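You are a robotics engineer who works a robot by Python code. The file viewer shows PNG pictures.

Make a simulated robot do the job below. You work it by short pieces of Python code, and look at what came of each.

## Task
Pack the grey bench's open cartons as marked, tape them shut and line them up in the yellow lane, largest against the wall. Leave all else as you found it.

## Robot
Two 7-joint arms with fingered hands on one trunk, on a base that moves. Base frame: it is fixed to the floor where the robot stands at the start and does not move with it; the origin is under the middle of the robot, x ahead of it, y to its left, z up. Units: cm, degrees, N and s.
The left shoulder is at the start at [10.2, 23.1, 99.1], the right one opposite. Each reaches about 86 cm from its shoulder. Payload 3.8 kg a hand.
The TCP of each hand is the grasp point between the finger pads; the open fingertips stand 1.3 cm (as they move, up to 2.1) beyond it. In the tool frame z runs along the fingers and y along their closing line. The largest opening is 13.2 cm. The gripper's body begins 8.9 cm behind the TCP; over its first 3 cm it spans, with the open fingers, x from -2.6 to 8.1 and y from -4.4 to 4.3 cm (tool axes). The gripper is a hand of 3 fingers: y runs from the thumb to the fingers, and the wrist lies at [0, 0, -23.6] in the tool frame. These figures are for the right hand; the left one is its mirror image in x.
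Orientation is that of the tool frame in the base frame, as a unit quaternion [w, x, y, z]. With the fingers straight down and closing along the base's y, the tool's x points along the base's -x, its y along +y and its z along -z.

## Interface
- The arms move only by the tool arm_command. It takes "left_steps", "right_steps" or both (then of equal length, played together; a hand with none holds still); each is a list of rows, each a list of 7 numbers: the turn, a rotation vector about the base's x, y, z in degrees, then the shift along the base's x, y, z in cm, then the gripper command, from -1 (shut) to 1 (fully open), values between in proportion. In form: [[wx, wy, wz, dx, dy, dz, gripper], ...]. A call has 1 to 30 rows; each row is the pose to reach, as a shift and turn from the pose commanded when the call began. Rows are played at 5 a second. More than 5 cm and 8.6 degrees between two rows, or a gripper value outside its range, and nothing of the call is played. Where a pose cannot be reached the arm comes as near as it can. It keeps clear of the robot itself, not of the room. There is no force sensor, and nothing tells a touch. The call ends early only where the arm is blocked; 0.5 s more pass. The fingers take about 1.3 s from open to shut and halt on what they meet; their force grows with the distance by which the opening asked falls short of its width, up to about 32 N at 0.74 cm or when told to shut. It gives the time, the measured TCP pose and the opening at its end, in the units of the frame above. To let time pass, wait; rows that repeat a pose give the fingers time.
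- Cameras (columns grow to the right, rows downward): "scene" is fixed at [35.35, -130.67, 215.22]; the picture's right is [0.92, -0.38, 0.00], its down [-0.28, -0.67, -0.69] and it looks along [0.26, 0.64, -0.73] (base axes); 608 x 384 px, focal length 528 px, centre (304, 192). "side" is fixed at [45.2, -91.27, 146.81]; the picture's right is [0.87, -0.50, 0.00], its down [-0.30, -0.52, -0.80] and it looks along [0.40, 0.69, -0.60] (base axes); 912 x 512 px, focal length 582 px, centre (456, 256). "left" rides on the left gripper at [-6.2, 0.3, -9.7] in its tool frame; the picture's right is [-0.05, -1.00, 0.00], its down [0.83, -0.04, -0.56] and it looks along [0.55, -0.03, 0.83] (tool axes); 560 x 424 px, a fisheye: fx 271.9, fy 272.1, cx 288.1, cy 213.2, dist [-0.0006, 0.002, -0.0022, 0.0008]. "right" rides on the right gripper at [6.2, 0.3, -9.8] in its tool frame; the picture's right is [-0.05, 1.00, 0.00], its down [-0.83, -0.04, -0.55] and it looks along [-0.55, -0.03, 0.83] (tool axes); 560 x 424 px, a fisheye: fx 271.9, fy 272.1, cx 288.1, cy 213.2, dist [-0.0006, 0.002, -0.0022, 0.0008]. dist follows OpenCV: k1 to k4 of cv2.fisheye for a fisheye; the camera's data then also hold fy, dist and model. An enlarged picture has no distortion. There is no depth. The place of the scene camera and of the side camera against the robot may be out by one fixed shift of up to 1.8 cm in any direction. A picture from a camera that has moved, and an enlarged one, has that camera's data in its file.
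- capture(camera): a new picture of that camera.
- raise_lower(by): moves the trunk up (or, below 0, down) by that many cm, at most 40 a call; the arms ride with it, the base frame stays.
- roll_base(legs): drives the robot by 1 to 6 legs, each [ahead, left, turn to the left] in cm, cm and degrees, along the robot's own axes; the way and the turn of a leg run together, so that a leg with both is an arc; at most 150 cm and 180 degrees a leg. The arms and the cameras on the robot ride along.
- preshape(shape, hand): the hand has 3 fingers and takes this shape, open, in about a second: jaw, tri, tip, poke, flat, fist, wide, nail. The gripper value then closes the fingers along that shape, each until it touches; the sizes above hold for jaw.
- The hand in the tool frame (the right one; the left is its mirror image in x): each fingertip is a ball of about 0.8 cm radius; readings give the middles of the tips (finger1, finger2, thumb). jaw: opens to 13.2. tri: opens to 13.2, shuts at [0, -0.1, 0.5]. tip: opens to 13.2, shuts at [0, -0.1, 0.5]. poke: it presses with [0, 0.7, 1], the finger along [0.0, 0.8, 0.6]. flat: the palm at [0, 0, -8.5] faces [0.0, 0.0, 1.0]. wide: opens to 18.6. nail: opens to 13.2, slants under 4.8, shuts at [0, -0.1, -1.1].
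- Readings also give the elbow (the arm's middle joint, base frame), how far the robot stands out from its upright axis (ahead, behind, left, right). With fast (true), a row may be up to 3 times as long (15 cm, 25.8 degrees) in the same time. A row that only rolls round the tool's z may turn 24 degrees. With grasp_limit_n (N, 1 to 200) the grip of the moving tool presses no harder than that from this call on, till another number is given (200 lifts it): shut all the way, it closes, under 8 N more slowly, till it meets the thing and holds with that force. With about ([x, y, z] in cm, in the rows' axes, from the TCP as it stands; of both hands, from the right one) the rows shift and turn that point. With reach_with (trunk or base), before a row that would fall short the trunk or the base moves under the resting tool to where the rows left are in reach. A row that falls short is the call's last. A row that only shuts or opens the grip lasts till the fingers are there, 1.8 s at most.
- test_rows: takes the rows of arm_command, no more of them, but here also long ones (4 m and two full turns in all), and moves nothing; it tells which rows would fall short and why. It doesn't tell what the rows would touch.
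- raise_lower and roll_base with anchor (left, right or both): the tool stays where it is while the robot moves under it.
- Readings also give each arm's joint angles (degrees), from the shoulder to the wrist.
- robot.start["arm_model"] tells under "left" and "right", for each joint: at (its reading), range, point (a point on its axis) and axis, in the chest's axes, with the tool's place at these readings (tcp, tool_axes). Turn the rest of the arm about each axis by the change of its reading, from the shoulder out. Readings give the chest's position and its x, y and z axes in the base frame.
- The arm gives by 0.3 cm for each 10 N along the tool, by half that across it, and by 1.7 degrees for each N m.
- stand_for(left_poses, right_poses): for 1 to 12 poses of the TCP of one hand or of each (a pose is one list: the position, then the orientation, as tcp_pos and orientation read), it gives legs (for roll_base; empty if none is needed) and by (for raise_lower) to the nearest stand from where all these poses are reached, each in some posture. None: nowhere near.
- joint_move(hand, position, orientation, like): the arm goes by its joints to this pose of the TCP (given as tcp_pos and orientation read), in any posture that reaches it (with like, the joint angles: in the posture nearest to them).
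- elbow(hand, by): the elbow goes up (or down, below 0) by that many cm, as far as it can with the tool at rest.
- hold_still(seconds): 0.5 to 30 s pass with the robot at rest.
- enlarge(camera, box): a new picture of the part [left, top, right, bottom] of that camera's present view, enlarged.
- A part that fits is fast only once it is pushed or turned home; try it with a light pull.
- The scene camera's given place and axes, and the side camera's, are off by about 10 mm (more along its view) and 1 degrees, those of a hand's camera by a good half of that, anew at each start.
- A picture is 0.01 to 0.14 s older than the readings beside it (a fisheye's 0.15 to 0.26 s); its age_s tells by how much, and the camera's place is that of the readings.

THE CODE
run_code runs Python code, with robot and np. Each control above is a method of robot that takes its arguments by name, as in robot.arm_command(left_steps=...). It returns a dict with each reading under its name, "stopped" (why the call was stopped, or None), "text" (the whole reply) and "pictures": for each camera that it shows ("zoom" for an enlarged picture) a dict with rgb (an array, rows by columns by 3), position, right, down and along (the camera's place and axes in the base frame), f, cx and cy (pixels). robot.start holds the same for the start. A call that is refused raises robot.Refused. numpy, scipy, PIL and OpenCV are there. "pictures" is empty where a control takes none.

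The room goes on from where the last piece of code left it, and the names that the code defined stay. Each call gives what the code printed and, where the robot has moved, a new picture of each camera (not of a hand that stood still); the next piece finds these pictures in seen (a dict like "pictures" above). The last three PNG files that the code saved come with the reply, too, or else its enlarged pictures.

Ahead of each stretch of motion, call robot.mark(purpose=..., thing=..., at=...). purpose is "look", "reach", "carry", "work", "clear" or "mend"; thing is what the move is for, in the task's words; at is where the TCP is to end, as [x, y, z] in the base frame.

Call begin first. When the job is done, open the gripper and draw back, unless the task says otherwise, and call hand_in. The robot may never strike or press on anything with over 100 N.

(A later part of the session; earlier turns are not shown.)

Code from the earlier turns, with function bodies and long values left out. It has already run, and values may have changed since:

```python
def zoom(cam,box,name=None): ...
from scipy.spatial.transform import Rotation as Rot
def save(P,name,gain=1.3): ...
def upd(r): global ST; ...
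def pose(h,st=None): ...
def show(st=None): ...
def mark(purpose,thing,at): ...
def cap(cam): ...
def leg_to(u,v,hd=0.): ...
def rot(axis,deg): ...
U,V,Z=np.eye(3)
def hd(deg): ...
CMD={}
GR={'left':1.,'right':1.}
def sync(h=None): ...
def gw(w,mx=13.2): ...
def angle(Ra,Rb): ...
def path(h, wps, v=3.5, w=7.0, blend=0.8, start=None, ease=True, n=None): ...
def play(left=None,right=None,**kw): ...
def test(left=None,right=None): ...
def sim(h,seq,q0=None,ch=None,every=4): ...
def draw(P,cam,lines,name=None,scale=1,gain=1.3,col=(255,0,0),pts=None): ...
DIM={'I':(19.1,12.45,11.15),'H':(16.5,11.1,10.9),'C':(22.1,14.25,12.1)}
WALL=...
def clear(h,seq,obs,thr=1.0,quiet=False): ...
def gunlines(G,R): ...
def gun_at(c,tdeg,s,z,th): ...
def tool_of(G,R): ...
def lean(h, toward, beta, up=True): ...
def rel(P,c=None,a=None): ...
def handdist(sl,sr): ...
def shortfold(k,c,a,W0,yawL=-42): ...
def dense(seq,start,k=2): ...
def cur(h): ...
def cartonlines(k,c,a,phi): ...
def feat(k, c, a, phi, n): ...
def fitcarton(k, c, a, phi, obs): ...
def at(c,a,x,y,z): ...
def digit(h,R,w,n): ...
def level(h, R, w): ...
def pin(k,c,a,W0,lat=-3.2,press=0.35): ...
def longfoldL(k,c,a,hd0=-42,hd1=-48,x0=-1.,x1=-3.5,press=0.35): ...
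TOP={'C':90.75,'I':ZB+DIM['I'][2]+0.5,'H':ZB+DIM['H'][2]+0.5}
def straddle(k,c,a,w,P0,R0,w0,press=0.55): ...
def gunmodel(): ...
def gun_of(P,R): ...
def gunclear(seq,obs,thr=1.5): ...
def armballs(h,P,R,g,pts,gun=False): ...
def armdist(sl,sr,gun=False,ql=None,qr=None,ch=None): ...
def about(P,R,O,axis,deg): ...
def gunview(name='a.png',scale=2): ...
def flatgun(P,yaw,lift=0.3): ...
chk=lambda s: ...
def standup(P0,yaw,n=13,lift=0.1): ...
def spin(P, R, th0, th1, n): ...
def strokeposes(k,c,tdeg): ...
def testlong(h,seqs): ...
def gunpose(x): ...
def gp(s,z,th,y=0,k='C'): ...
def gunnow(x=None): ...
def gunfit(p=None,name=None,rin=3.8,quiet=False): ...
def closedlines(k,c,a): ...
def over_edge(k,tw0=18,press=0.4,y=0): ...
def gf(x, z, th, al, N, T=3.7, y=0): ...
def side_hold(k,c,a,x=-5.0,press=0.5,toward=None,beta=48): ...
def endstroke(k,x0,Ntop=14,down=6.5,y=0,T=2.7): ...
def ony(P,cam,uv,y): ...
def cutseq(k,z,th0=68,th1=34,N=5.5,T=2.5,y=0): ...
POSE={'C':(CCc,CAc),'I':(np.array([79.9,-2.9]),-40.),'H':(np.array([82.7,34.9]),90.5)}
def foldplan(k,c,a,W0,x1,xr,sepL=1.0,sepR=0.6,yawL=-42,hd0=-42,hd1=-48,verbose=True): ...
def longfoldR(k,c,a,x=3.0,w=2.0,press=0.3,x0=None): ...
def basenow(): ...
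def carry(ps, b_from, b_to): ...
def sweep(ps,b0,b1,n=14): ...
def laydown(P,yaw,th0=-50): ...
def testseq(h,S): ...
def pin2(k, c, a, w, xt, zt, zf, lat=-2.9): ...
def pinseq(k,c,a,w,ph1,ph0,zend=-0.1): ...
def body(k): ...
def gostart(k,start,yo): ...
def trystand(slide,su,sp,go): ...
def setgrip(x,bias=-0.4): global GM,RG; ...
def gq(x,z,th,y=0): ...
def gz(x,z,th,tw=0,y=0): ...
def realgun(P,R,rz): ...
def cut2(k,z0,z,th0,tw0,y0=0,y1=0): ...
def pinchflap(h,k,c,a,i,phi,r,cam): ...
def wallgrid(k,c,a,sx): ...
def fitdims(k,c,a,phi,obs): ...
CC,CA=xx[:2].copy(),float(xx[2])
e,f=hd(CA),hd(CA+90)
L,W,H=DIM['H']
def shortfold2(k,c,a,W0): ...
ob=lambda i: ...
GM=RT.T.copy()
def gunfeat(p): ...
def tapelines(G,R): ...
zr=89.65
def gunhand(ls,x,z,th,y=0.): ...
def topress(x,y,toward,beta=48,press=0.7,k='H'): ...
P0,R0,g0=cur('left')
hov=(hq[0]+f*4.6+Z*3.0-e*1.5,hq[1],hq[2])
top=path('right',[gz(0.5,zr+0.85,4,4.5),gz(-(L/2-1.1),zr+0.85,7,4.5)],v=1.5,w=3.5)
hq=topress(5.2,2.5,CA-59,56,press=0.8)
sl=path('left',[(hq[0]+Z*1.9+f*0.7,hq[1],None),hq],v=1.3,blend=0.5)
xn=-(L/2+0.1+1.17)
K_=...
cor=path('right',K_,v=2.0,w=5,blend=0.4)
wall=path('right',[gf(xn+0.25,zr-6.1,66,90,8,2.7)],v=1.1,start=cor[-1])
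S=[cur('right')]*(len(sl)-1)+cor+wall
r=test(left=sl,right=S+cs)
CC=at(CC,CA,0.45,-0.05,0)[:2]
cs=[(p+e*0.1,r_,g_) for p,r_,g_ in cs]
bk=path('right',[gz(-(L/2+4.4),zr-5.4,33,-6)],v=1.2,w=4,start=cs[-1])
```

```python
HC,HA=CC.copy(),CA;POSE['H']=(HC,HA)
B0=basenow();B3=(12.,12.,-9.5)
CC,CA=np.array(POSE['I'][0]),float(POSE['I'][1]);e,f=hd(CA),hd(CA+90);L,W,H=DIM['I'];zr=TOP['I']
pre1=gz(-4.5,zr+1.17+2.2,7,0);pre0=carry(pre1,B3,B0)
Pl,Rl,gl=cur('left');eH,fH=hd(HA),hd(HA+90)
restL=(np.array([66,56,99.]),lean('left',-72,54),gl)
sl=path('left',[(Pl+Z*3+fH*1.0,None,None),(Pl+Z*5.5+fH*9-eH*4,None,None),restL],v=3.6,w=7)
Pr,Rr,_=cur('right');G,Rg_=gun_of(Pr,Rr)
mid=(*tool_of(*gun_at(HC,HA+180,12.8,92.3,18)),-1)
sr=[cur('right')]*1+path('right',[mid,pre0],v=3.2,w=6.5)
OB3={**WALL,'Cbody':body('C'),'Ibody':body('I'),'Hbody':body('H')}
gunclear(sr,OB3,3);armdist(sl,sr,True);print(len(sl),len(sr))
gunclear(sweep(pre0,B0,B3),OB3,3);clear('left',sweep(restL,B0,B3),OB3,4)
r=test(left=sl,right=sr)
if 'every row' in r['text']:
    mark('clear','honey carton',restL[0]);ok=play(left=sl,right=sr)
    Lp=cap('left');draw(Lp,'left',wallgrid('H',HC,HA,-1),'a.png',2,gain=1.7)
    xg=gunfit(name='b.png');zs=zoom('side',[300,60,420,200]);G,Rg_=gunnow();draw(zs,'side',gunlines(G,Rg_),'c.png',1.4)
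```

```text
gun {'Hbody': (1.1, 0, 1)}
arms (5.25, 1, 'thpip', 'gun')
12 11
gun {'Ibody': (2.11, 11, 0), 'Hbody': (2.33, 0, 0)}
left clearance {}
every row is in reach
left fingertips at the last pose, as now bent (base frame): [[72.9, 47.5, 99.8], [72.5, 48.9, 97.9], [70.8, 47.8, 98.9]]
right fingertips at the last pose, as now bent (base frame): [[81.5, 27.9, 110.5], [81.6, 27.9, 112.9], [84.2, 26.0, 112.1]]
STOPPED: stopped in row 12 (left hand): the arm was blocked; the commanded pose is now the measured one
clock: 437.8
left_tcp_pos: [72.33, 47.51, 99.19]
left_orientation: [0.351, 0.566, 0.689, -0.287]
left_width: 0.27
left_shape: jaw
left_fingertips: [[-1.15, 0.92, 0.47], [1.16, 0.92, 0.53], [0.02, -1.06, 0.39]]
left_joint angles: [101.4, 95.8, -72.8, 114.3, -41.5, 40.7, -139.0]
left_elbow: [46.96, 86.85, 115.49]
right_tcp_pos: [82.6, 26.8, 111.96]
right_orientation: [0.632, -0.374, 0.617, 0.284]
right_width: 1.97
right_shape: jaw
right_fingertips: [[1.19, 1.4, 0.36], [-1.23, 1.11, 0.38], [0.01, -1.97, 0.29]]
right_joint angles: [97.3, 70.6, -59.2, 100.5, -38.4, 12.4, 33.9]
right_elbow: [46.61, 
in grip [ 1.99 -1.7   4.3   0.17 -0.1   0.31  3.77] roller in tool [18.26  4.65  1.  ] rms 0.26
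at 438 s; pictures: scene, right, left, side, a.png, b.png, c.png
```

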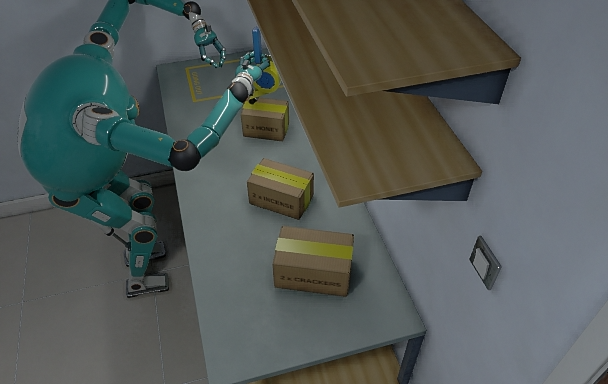

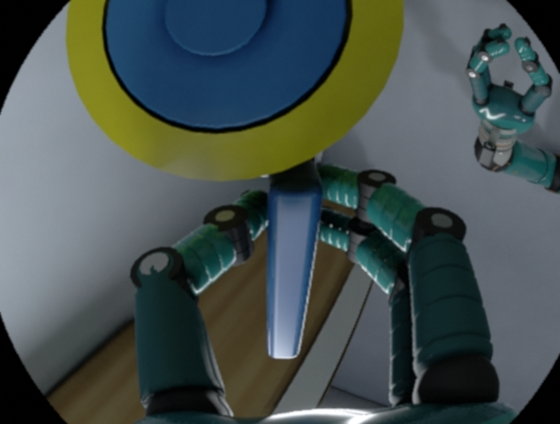

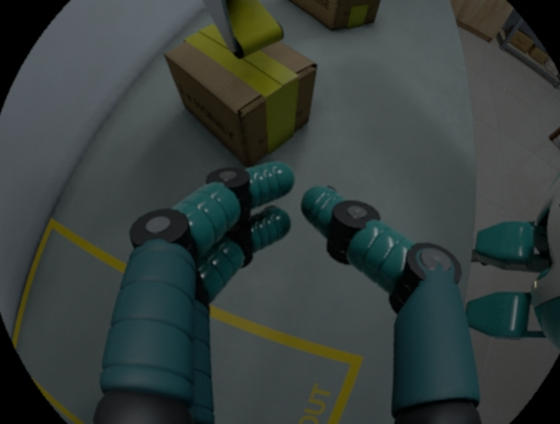

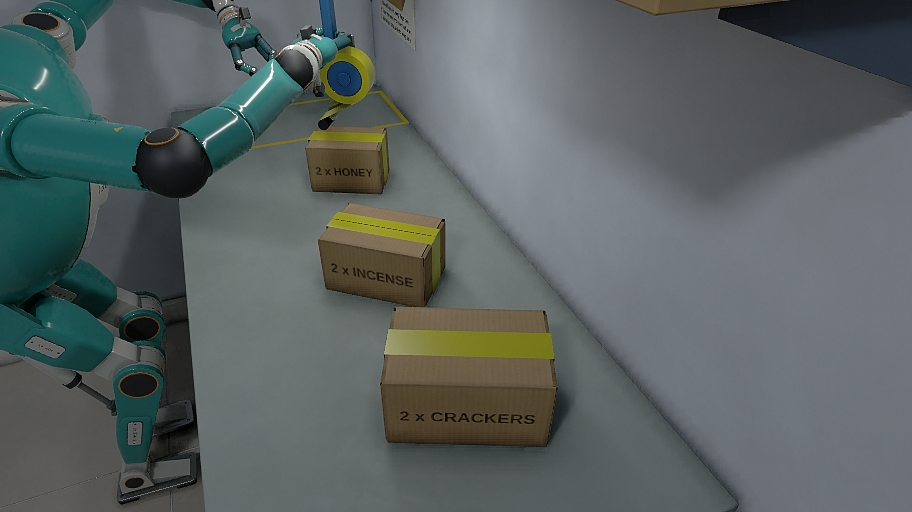

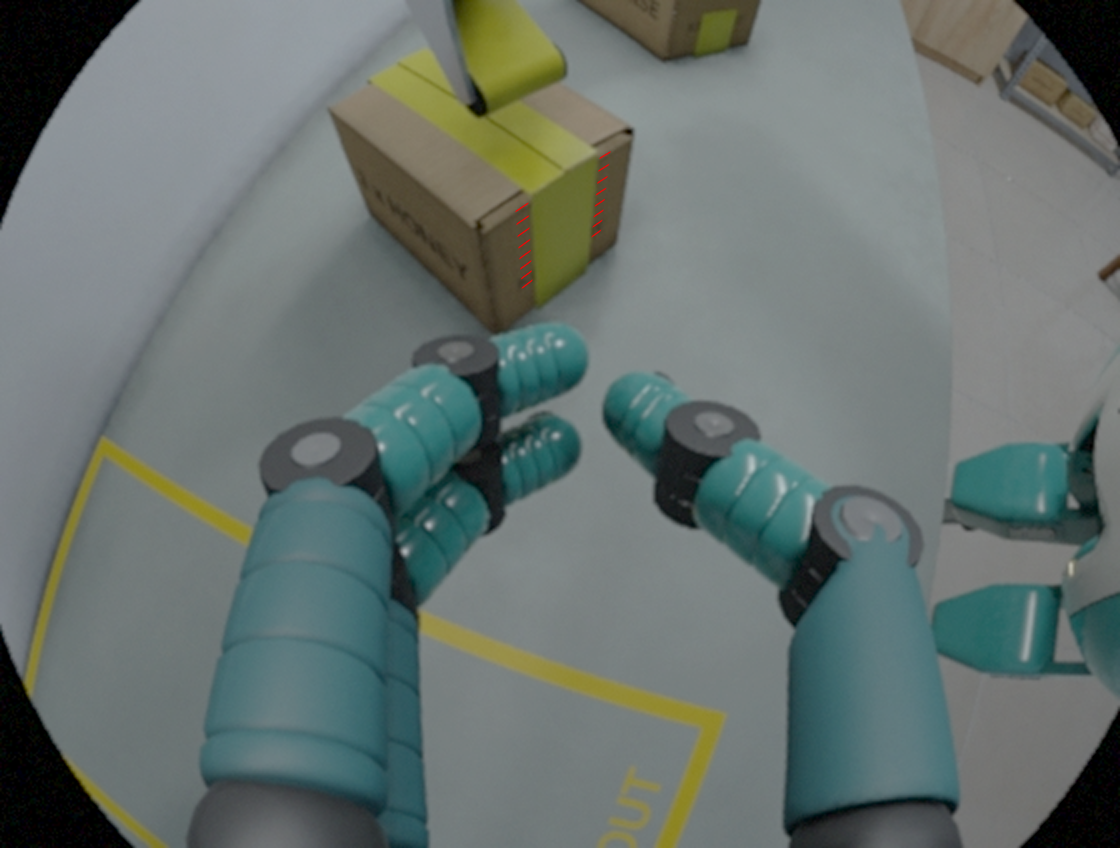

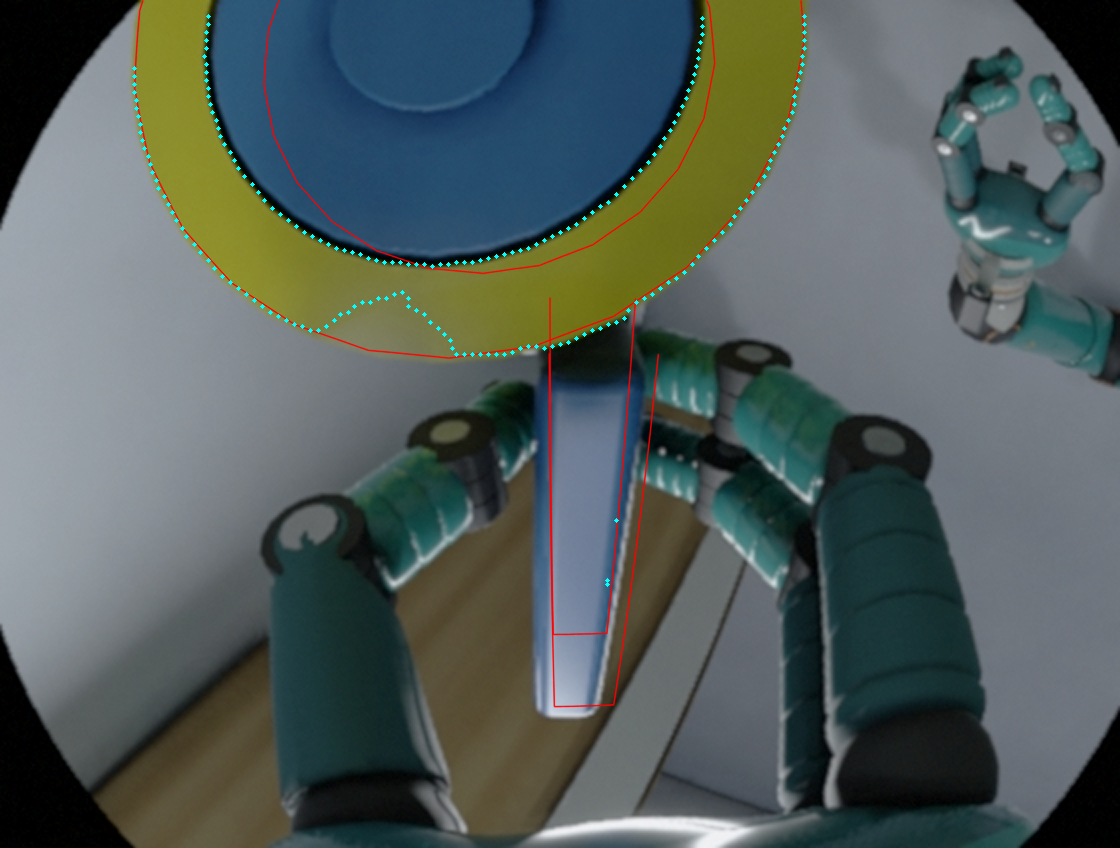

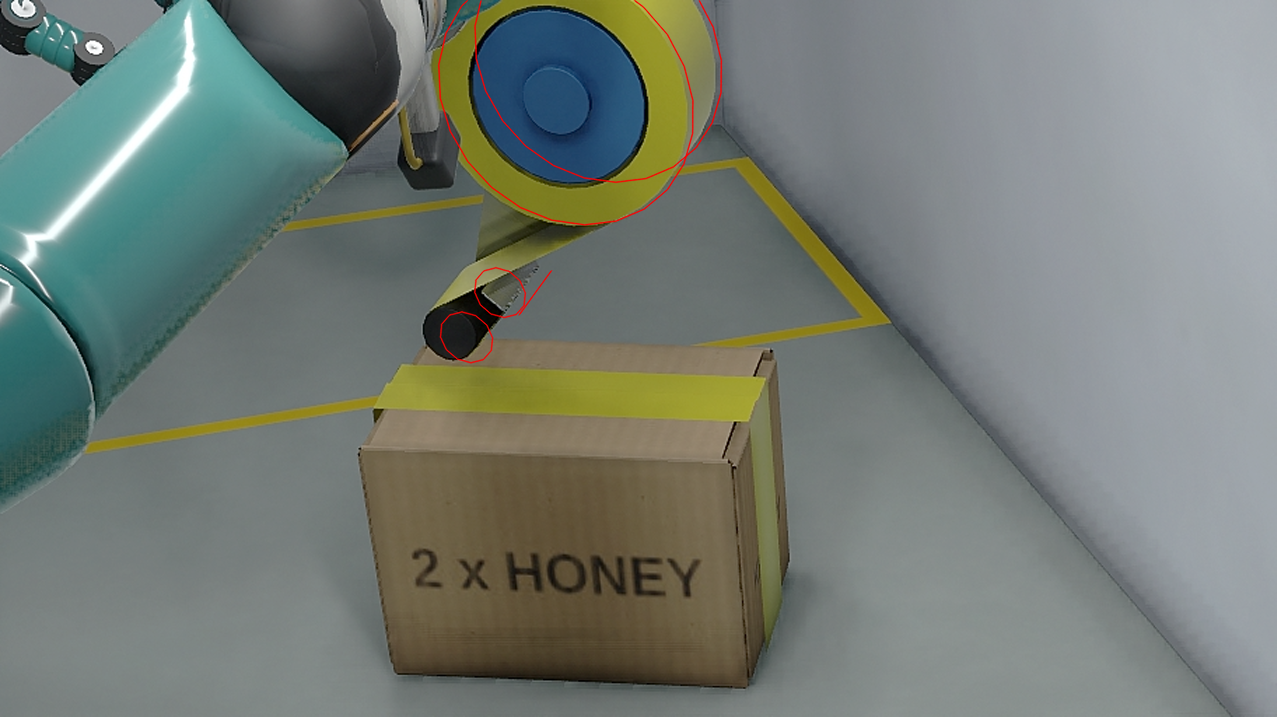

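```python
show();GR['right']=-1
mark('mend','tape on the incense carton',pre1[0])
upd(robot.roll_base(legs=[leg_to(*B3)]));sync();show()
Lp=cap('left');draw(Lp,'left',wallgrid('I',CC,CA,-1)+closedlines('I',CC,CA),'a.png',2,gain=1.7)
xg=gunfit();G,Rg_=gunnow();print(rel(G));zs=zoom('side',[300,150,460,315]);draw(zs,'side',gunlines(G,Rg_)+closedlines('I',CC,CA),'c.png',1.4);
```

```text
left P [66.63 55.22 99.19] x [-0.18  0.56 -0.81] z [ 0.25 -0.77 -0.59] w 0.27 q [101.4, 95.8, -72.8, 114.3, -41.5, 40.7, -139.0] elb [ 37.07  91.51 115.49]
right P [ 79.13  35.77 111.96] x [ 0.09 -0.09 -0.99] z [ 0.47  0.88 -0.04] w 1.97 q [97.3, 70.6, -59.2, 100.5, -38.4, 12.4, 33.9] elb [ 47.64  -6.69 109.61]
base [15.54 39.13] -0.25 chest [ 19.45  39.02 108.39] [0.8952, -0.1022, -0.4339] trunk [-38.5, 9.7] t 437.8 out [67.6, 28.0, 59.8, 52.6]
left P [65.33 19.68 99.16] x [-0.08  0.58 -0.81] z [ 0.12 -0.8  -0.59] w 0.27 q [101.3, 95.6, -72.8, 114.1, -41.5, 40.7, -139.1] elb [ 41.73  60.2  115.15]
right P [ 74.17  -1.66 111.79] x [ 0.07 -0.11 -0.99] z [ 0.61  0.79 -0.04] w 1.97 q [97.3, 70.6, -59.2, 100.5, -38.4, 12.5, 33.9] elb [ 36.32 -38.06 109.74]
base [11.98 11.9 ] -9.35 chest [ 15.88  11.27 108.52] [0.8672, -0.2445, -0.4339] trunk [-38.5, 9.7] t 441.2 out [67.6, 28.0, 59.9, 52.5]
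Traceback (most recent call last):
  File "code185", line 5, in <module>
    xg=gunfit();G,Rg_=gunnow();print(rel(G));zs=zoom('side',[300,150,460,315]);draw(zs,'side',gunlines(G,Rg_)+closedlines('I',CC,CA),'c.png',1.4);
  File "code88", line 2, in gunfit
    p=p or cap('right');c=C(p,'right');P,R=pose('right');pts,mid,ye=gunfeat(p)
                                                                    ~~~~~~~^^^
  File "code175", line 3, in gunfeat
    pts,mid,ye=_gunfeat(p)
               ~~~~~~~~^^^
  File "code86", line 10, in gunfeat
    n,lab,st,_=cv2.connectedComponentsWithStats(b);k=1+st[1:,4].argmax();ys,xs=np.where(lab==k)
                                                       ~~~~~~~~~~~~~~~^^
ValueError: attempt to get argmax of an empty sequence
at 441 s; pictures: scene, right, left, side, a.png
```

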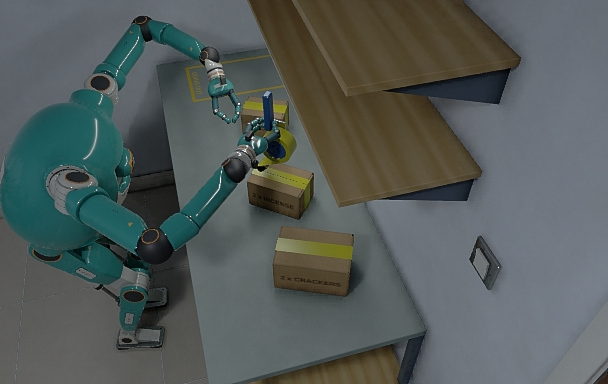

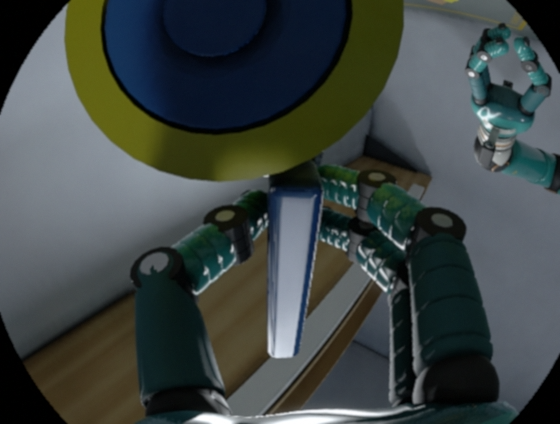

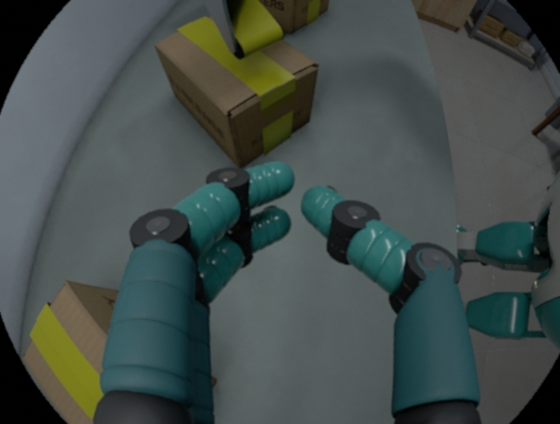

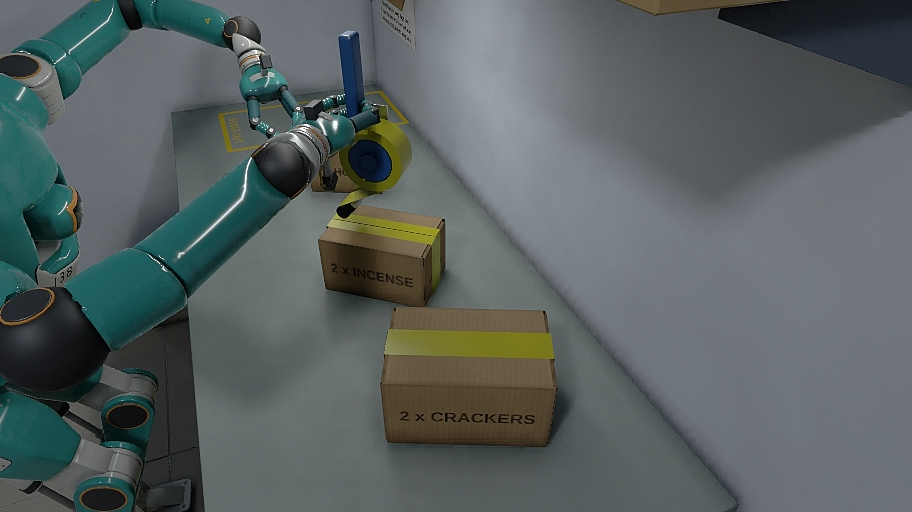

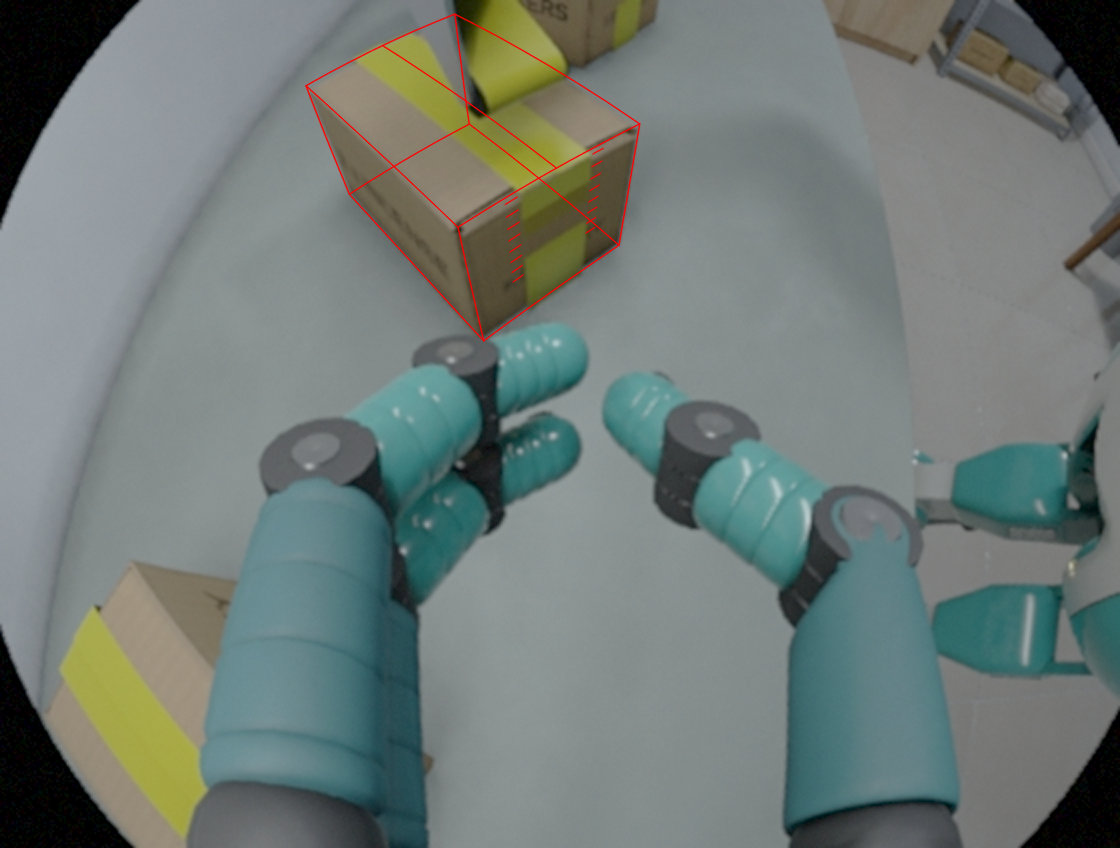

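```python
zs=zoom('side',[305,175,385,255]);draw(zs,'side',closedlines('I',CC,CA),'c.png',1.5)
P,R=pose('right');G=P+R@np.array([18.1,5.2,1.0]);print(rel(G),rel(P))
Gg_,Rgg_=G,R@rot(Z,5.5)@GM
draw(zs,'side',closedlines('I',CC,CA)+gunlines(Gg_,Rgg_)[1:4:2],'c.png',1.5)
draw(zoom('left',[140,0,340,180]),'left',closedlines('I',CC,CA)+gunlines(Gg_,Rgg_)[1:4:2],'a.png',1.8,gain=1.7)
for x,y,tw_,be in ((4.5,2.5,-55,56),(3.5,2.5,-55,56),(3.5,3,-50,52),(4.5,2.5,-48,55),(2.5,3,-58,56)):
    q_=topress(x,y,CA+tw_,be,k='I');print(x,y,tw_,be,[gunhand(q_,*g_) for g_ in ((-7.3,90.9,10),(-8.5,90.9,12),(-11,83.6,42),(-11.8,83.6,33))]);sim('left',[q_])
```

```text
[-6.01 -0.22 93.16] [ -3.1   -0.39 111.79]
4.5 2.5 -55 56 [(0.5, 'thprox'), (1.47, 'thprox'), (4.99, 'thprox'), (4.07, 'thprox')]
0 [81.  -4.3 91.1] [ 107   32  -71   36  -42   61 -163] err 0.0 0.0 elb [ 56.  30. 106.] reach 60.8
3.5 2.5 -55 56 [(-0.16, 'thprox'), (0.8, 'thprox'), (4.1, 'thprox'), (3.18, 'thprox')]
0 [80.2 -3.7 91.1] [ 106   35  -71   43  -43   58 -160] err 0.0 0.0 elb [ 57.  33. 106.] reach 59.9
3.5 3 -50 52 [(-0.38, 'thprox'), (0.57, 'thprox'), (3.97, 'thprox'), (3.03, 'thprox')]
0 [80.5 -3.5 91.1] [ 108   38  -74   50  -48   53 -150] err 0.0 0.0 elb [ 57.  34. 107.] reach 58.7
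4.5 2.5 -48 55 [(0.16, 'thprox'), (0.64, 'thprox'), (4.06, 'palm'), (3.32, 'palm')]
0 [81.  -4.4 91.1] [ 106   37  -73   50  -47   49 -150] err 0.0 0.0 elb [ 57.  34. 107.] reach 58.7
2.5 3 -58 56 [(-0.26, 'thpip'), (0.75, 'thpip'), (3.63, 'thprox'), (2.67, 'thprox')]
0 [79.7 -2.6 91.1] [ 106   35  -71   41  -41   62 -164] err 0.0 0.0 elb [ 57.  33. 106.] reach 60.1
at 441 s; pictures: c.png, a.png
```

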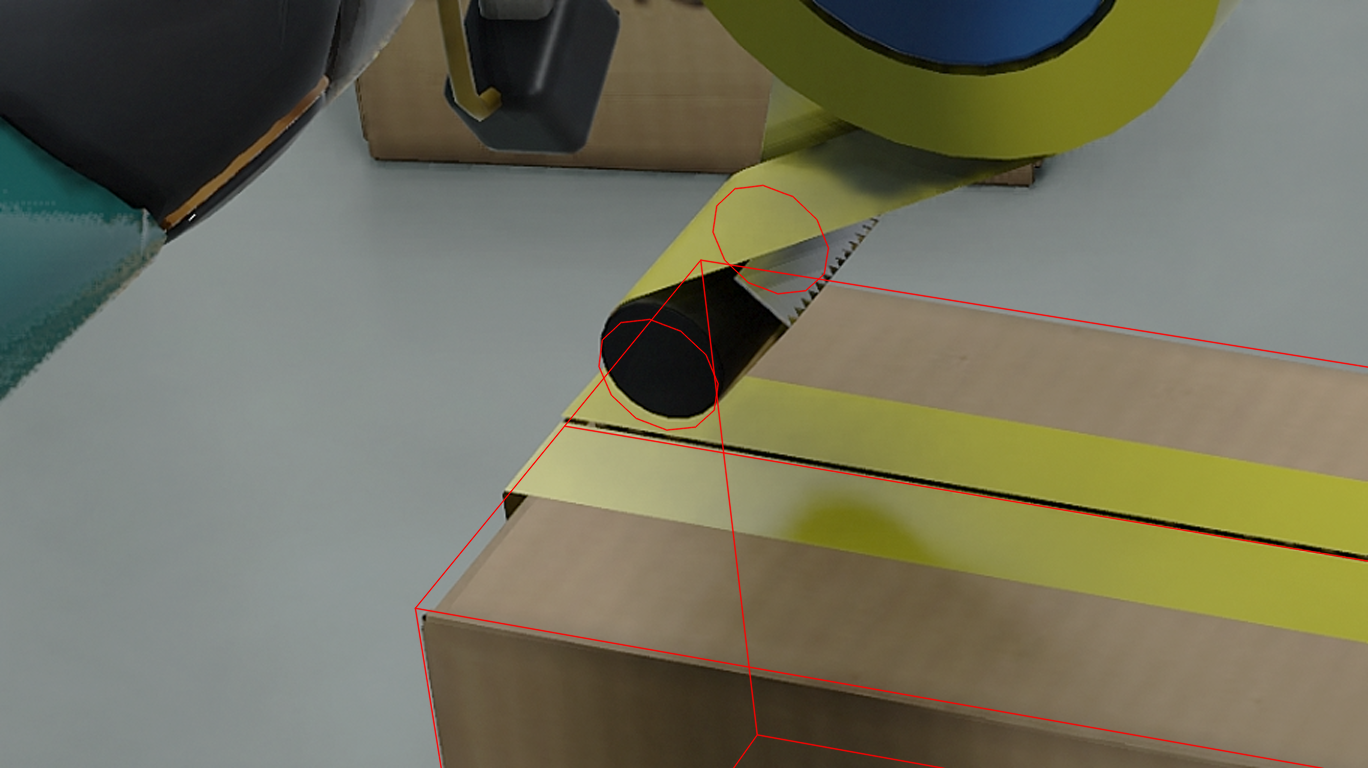

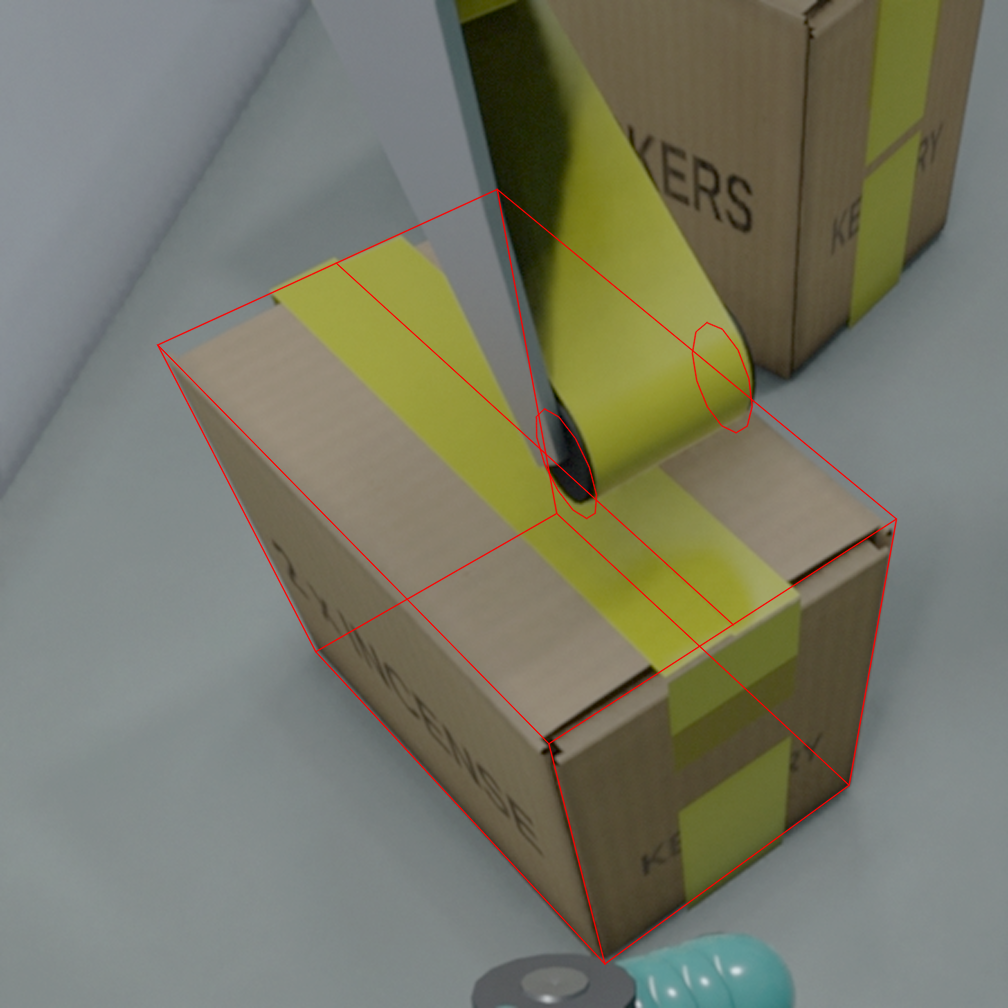

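```python
RG=np.array([18.22,3.48,1.0])
hq=topress(4.5,2.5,CA-55,56,press=0.85,k='I')
hov=(hq[0]+f*4.2+Z*3.0-e*1.5,hq[1],hq[2])
sl=path('left',[(hov[0]+f*5+Z*2-e*4,hov[1],None),hov],v=3.2,w=6,blend=0.8)
s1=path('right',[gz(-6.1,zr+1.8,8,-5.5),gz(-6.1,zr+0.8,8,-5.5)],v=0.8,w=3)
s2=path('right',[gz(-8.45,zr+0.8,11,4.5)],v=0.9,w=2.5,start=s1[-1])
S=s1+s1[-1:]+s2
print(len(sl),len(S),min(gunhand(s_,-6,92,6) for s_ in sl),[np.round(rel(p[0]),1).tolist() for p in [cur('right')]+S]);clear('left',sl,OB3,3)
r=test(left=sl,right=S)
if 'every row' in r['text']:
    mark('mend','tape on the incense carton',S[-1][0]);ok=play(left=sl,right=S)
    P,R=pose('right');print('give',np.degrees(Rot.from_matrix(CMD['right'][1].T@R).as_rotvec()),rel(P)-rel(CMD['right'][0]))
    zs=zoom('side',[295,175,385,255]);draw(zs,'side',closedlines('I',CC,CA),'c.png',1.4)
```

```text
11 14 (1.81, 'thdip') [[-3.1, -0.4, 111.8], [-3.3, -0.4, 111.6], [-3.8, -0.3, 111.3], [-4.3, -0.3, 110.8], [-4.8, -0.2, 110.4], [-5.1, -0.2, 109.9], [-5.2, -0.2, 109.3], [-5.2, -0.2, 109.1], [-5.2, -0.2, 109.1], [-5.4, -0.2, 109.1], [-6.1, -0.2, 109.1], [-6.8, -0.2, 109.1], [-7.6, -0.2, 109.1], [-8.3, -0.2, 109.1], [-8.5, -0.2, 109.1]]
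left clearance {'Ibody': (2.15, 10, 'f2tip')}
every row is in reach
left fingertips at the last pose, as now bent (base frame): [[82.5, -10.5, 94.7], [82.8, -9.2, 92.7], [80.7, -9.4, 93.7]]
right fingertips at the last pose, as now bent (base frame): [[69.2, -4.7, 107.8], [69.3, -4.7, 110.2], [71.5, -7.0, 109.4]]
left err [-0.21 -0.16 -0.16] 0.3 w 0.27
right err [-0.02  0.05 -0.06] 0.2 w 1.98
give [ 0.16 -0.09 -0.02] [-0.05  0.03 -0.06]
at 444 s; pictures: scene, right, left, side, c.png
```

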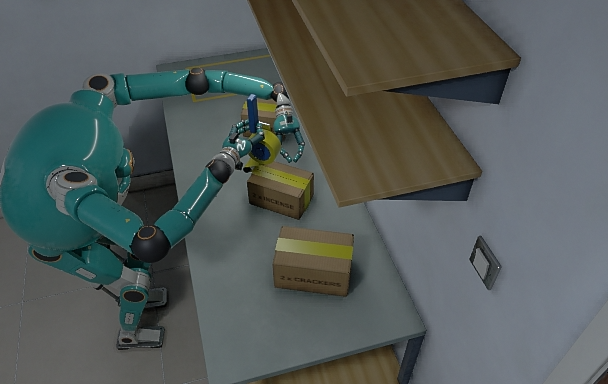

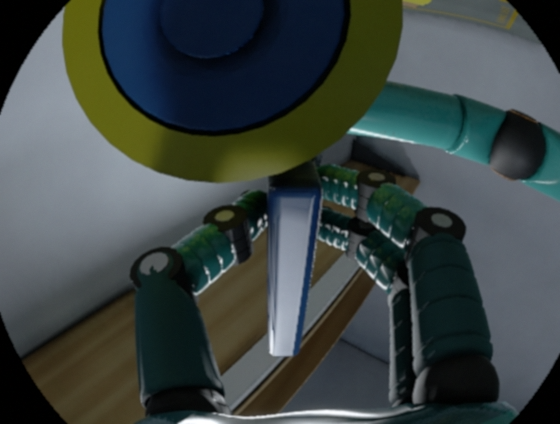

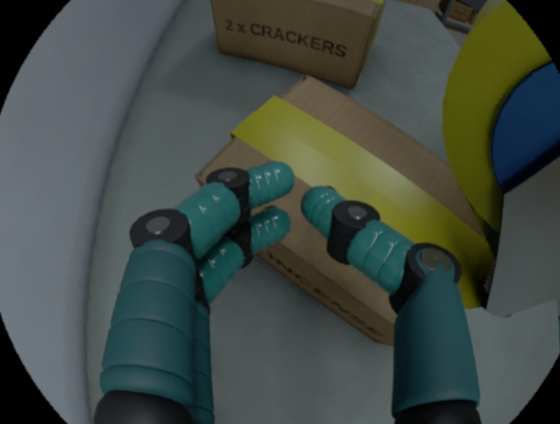

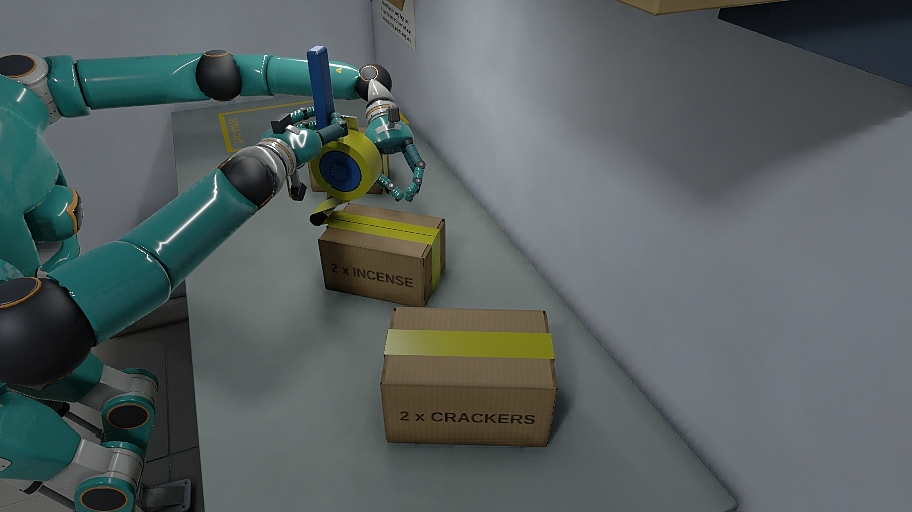

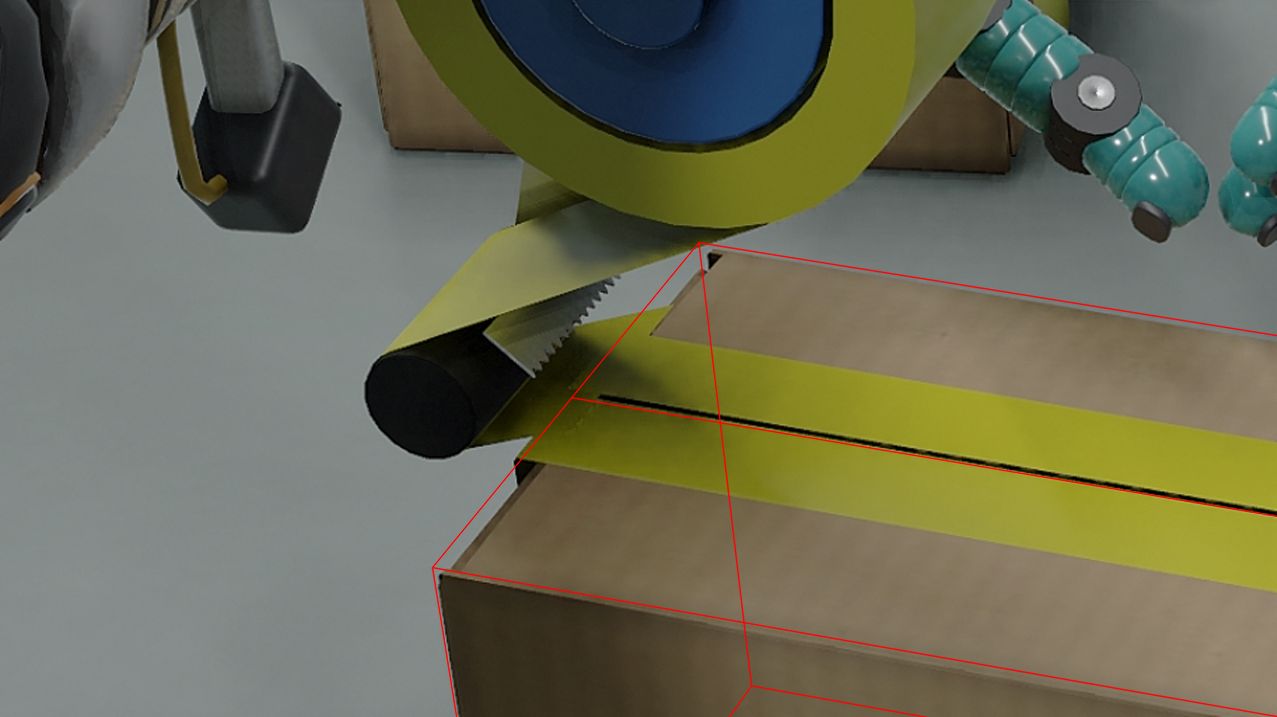

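```python
re=ony(zs,'side',(420/1.4,402/1.4),-2.45);print(re)
P,R=pose('right');q=R.T@(at(CC,CA,re[0],0.,re[2])-P);print('roller in tool',q,np.linalg.norm(q[:2]),np.degrees(np.arctan2(q[1],q[0])-np.arctan2(RG[1],RG[0])))
sl=path('left',[(hq[0]+Z*1.9+f*0.7,hq[1],None),hq],v=1.4,blend=0.5)
print(min(gunhand(s_,re[0],re[2],1) for s_ in sl))
xn=-(L/2+0.1+1.17)
K_=[gz(-11.7,zr+0.9,14,-4),gz(-11.8,zr+0.4,28,-3),gz(-11.7,zr-0.3,40,-2.5),gz(-11.4,zr-0.9,50,-3),gz(xn,zr-1.4,58,-6),gf(xn+0.25,zr-1.9,64,90,8,2.7)]
cor=path('right',K_,v=2.2,w=6,blend=0.4)
wall=path('right',[gf(xn+0.3,zr-5.9,66,90,8,2.7)],v=1.1,start=cor[-1])
S=cor+wall
print(len(sl),len(cor),len(S),[np.round(rel(p[0]),1).tolist() for p in S[::2]])
cs=cut2('I',zr-5.9,zr-5.9,66,-11)
r=test(left=sl,right=S+cs)
if 'every row' in r['text']:
    mark('mend','tape on the incense carton',S[-1][0]);ok=play(left=sl,right=S)
    P,R=pose('right');print('give',np.degrees(Rot.from_matrix(CMD['right'][1].T@R).as_rotvec()),rel(P)-rel(CMD['right'][0]))
    zs=zoom('side',[285,185,465,315]);draw(zs,'side',closedlines('I',CC,CA),'b.png',1.4);Lp=cap('left');draw(Lp,'left',closedlines('I',CC,CA),'c.png',2)
    save(zoom('side',[295,205,355,285]),'a.png',1.6)
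    try: xg=gunfit()
    except Exception as ex: print(ex)
```

```text
[-11.52  -2.45  90.8 ]
roller in tool [17.79  5.02  0.96] 18.48393429480991 4.937239749717948
(1.16, 'thprox')
6 14 20 [[-9.2, -0.2, 109.1], [-13.1, -0.2, 109.1], [-17.0, -0.2, 107.9], [-20.4, -0.2, 105.9], [-23.0, -0.2, 103.4], [-24.4, -0.2, 101.1], [-25.1, -0.2, 99.2], [-25.3, -0.2, 98.6], [-25.4, -0.2, 96.7], [-25.6, -0.2, 94.7]]
every row is in reach
left fingertips at the last pose, as now bent (base frame): [[80.6, -14.5, 91.7], [81.0, -13.2, 89.7], [78.8, -13.5, 90.7]]
right fingertips at the last pose, as now bent (base frame): [[63.0, 1.3, 99.4], [61.9, 2.6, 101.2], [64.0, 0.4, 102.6]]
left err [ 0.11 -0.07  0.74] 0.6 w 0.36
right err [-0.19  0.32  0.27] 0.6 w 2.03
give [-0.07 -0.38  0.44] [-0.35  0.13  0.27]
in grip [-0.32 22.44  9.59  4.9  -0.12 -6.52  3.8 ] roller in tool [ 21.1    6.2  -13.42] rms 0.01
at 449 s; pictures: scene, right, left, side, b.png, c.png, a.png
```

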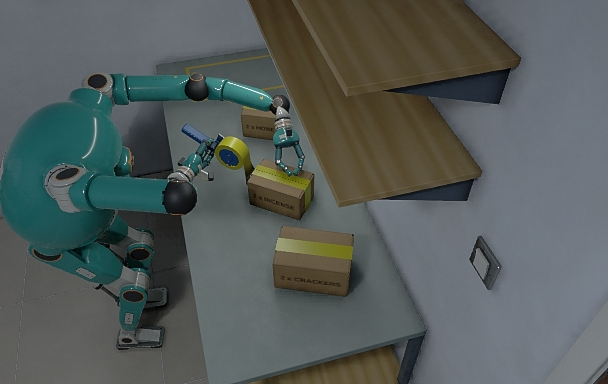

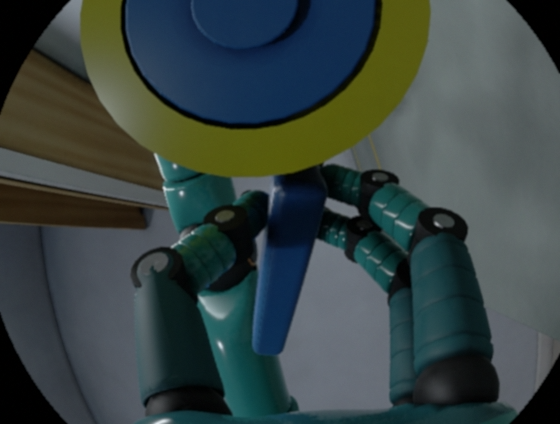

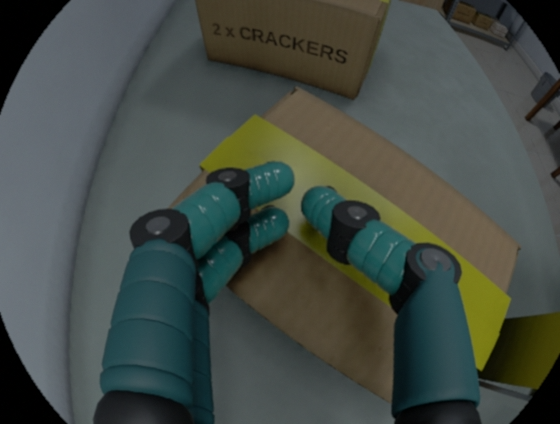

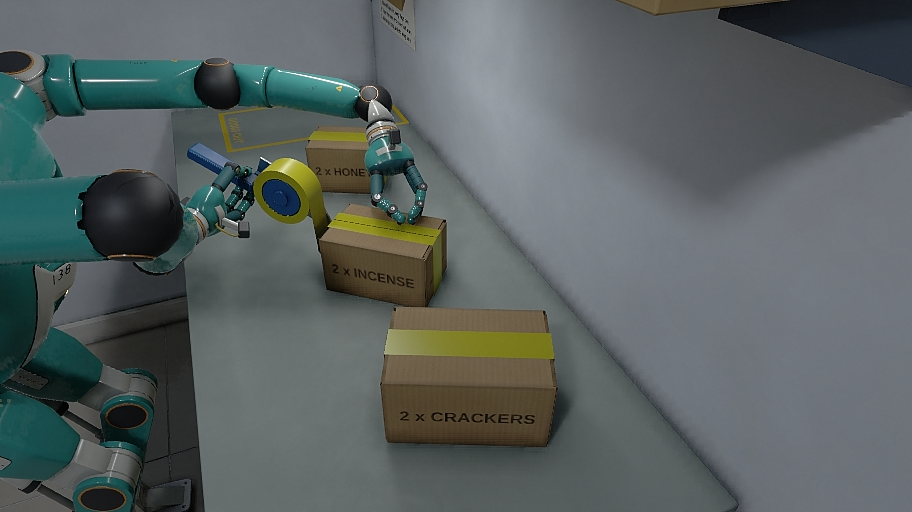

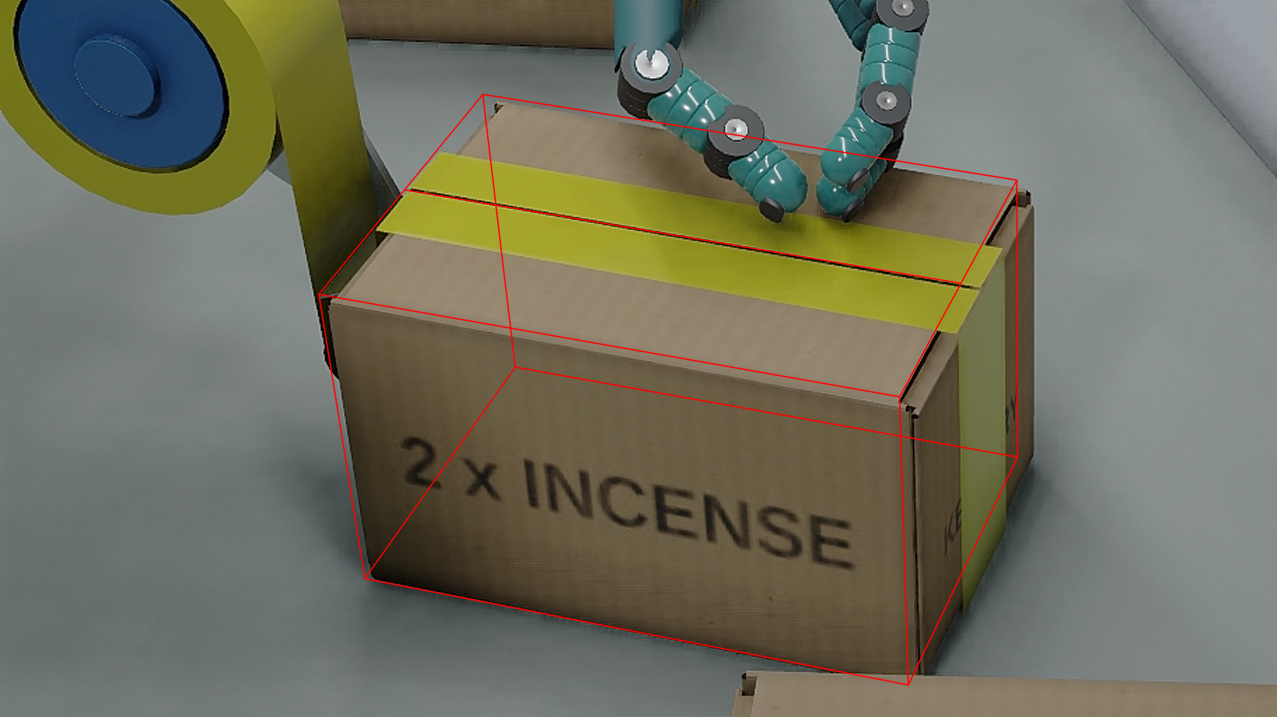

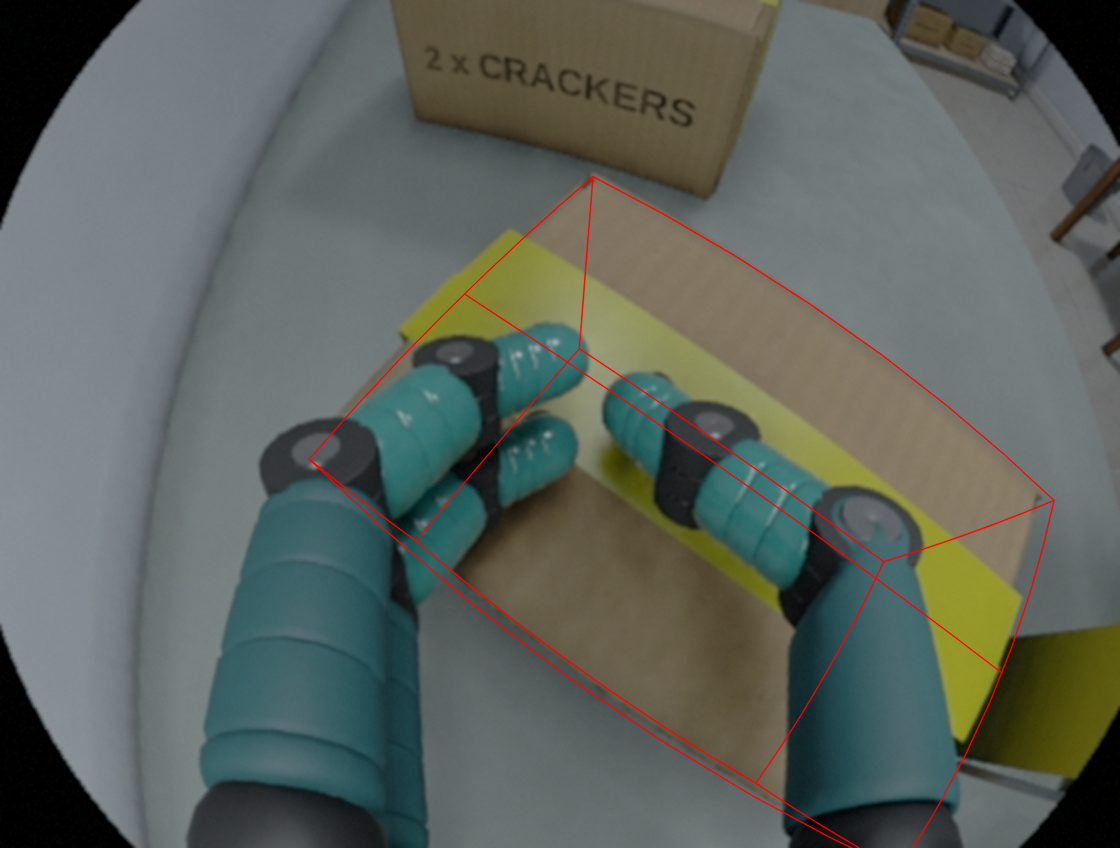

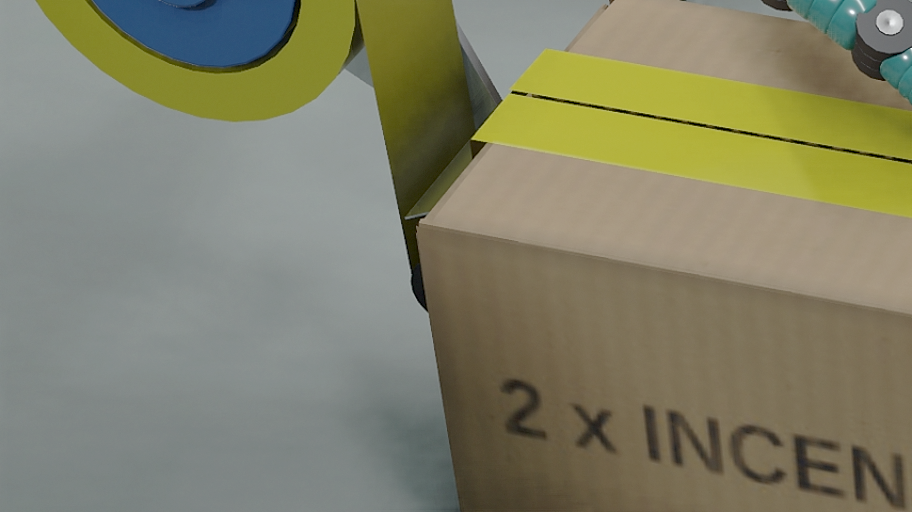

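```python
CC=at(CC,CA,0.35,-0.05,0)[:2];POSE['I']=(CC,CA)
cs=cut2('I',zr-5.9,zr-5.9,66,-11.4)
cs=[(p+e*0.1,r_,g_) for p,r_,g_ in cs]
print([(np.round(rel(p[0]),1).tolist(),round(angle(p[1],gq(0,0,0)[1]))) for p in [cur('right')]+cs])
bk=path('right',[gz(-(L/2+4.6),zr-5.2,31,-6)],v=1.2,w=4,start=cs[-1])
if testseq('right',cs+bk):
    mark('mend','tape on the incense carton',cs[-1][0]);ok=play(right=cs+cs[-1:]+bk)
    zs=zoom('side',[275,190,375,285]);save(zs,'b.png',1.5);Lp=cap('left');draw(Lp,'left',closedlines('I',CC,CA),'c.png',2);show()
```

```text
[([-26.0, -0.2, 94.4], 77), ([-25.0, -0.2, 95.7], 72), ([-24.0, -0.2, 96.9], 67), ([-22.8, -0.2, 97.9], 62), ([-21.6, -0.2, 98.9], 56), ([-20.3, -0.2, 99.7], 51), ([-19.7, -0.2, 100.2], 50), ([-19.1, -0.2, 100.6], 49), ([-18.4, -0.2, 101.1], 47)]
    every row is in reach
right err [0.04 0.   0.01] 0.1 w 1.94
left P [81.05 -4.5  91.61] x [ 0.04  0.55 -0.83] z [-0.04 -0.83 -0.55] w 0.25 q [107.4, 31.8, -72.3, 35.7, -40.2, 60.4, -163.5] elb [ 56.32  30.41 106.49]
right P [ 60.86   9.03 102.  ] x [ 0.45 -0.4  -0.8 ] z [ 0.62  0.78 -0.04] w 1.94 q [121.9, 66.9, -107.6, 132.1, -42.3, -36.8, 8.6] elb [ 38.76 -34.92 116.98]
base [11.98 11.89] -9.35 chest [ 15.83  11.22 108.77] [0.8692, -0.2452, -0.4294] trunk [-38.5, 9.7] t 451.9 out [75.7, 28.0, 32.2, 49.3]
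at 452 s; pictures: scene, right, side, b.png, c.png
```

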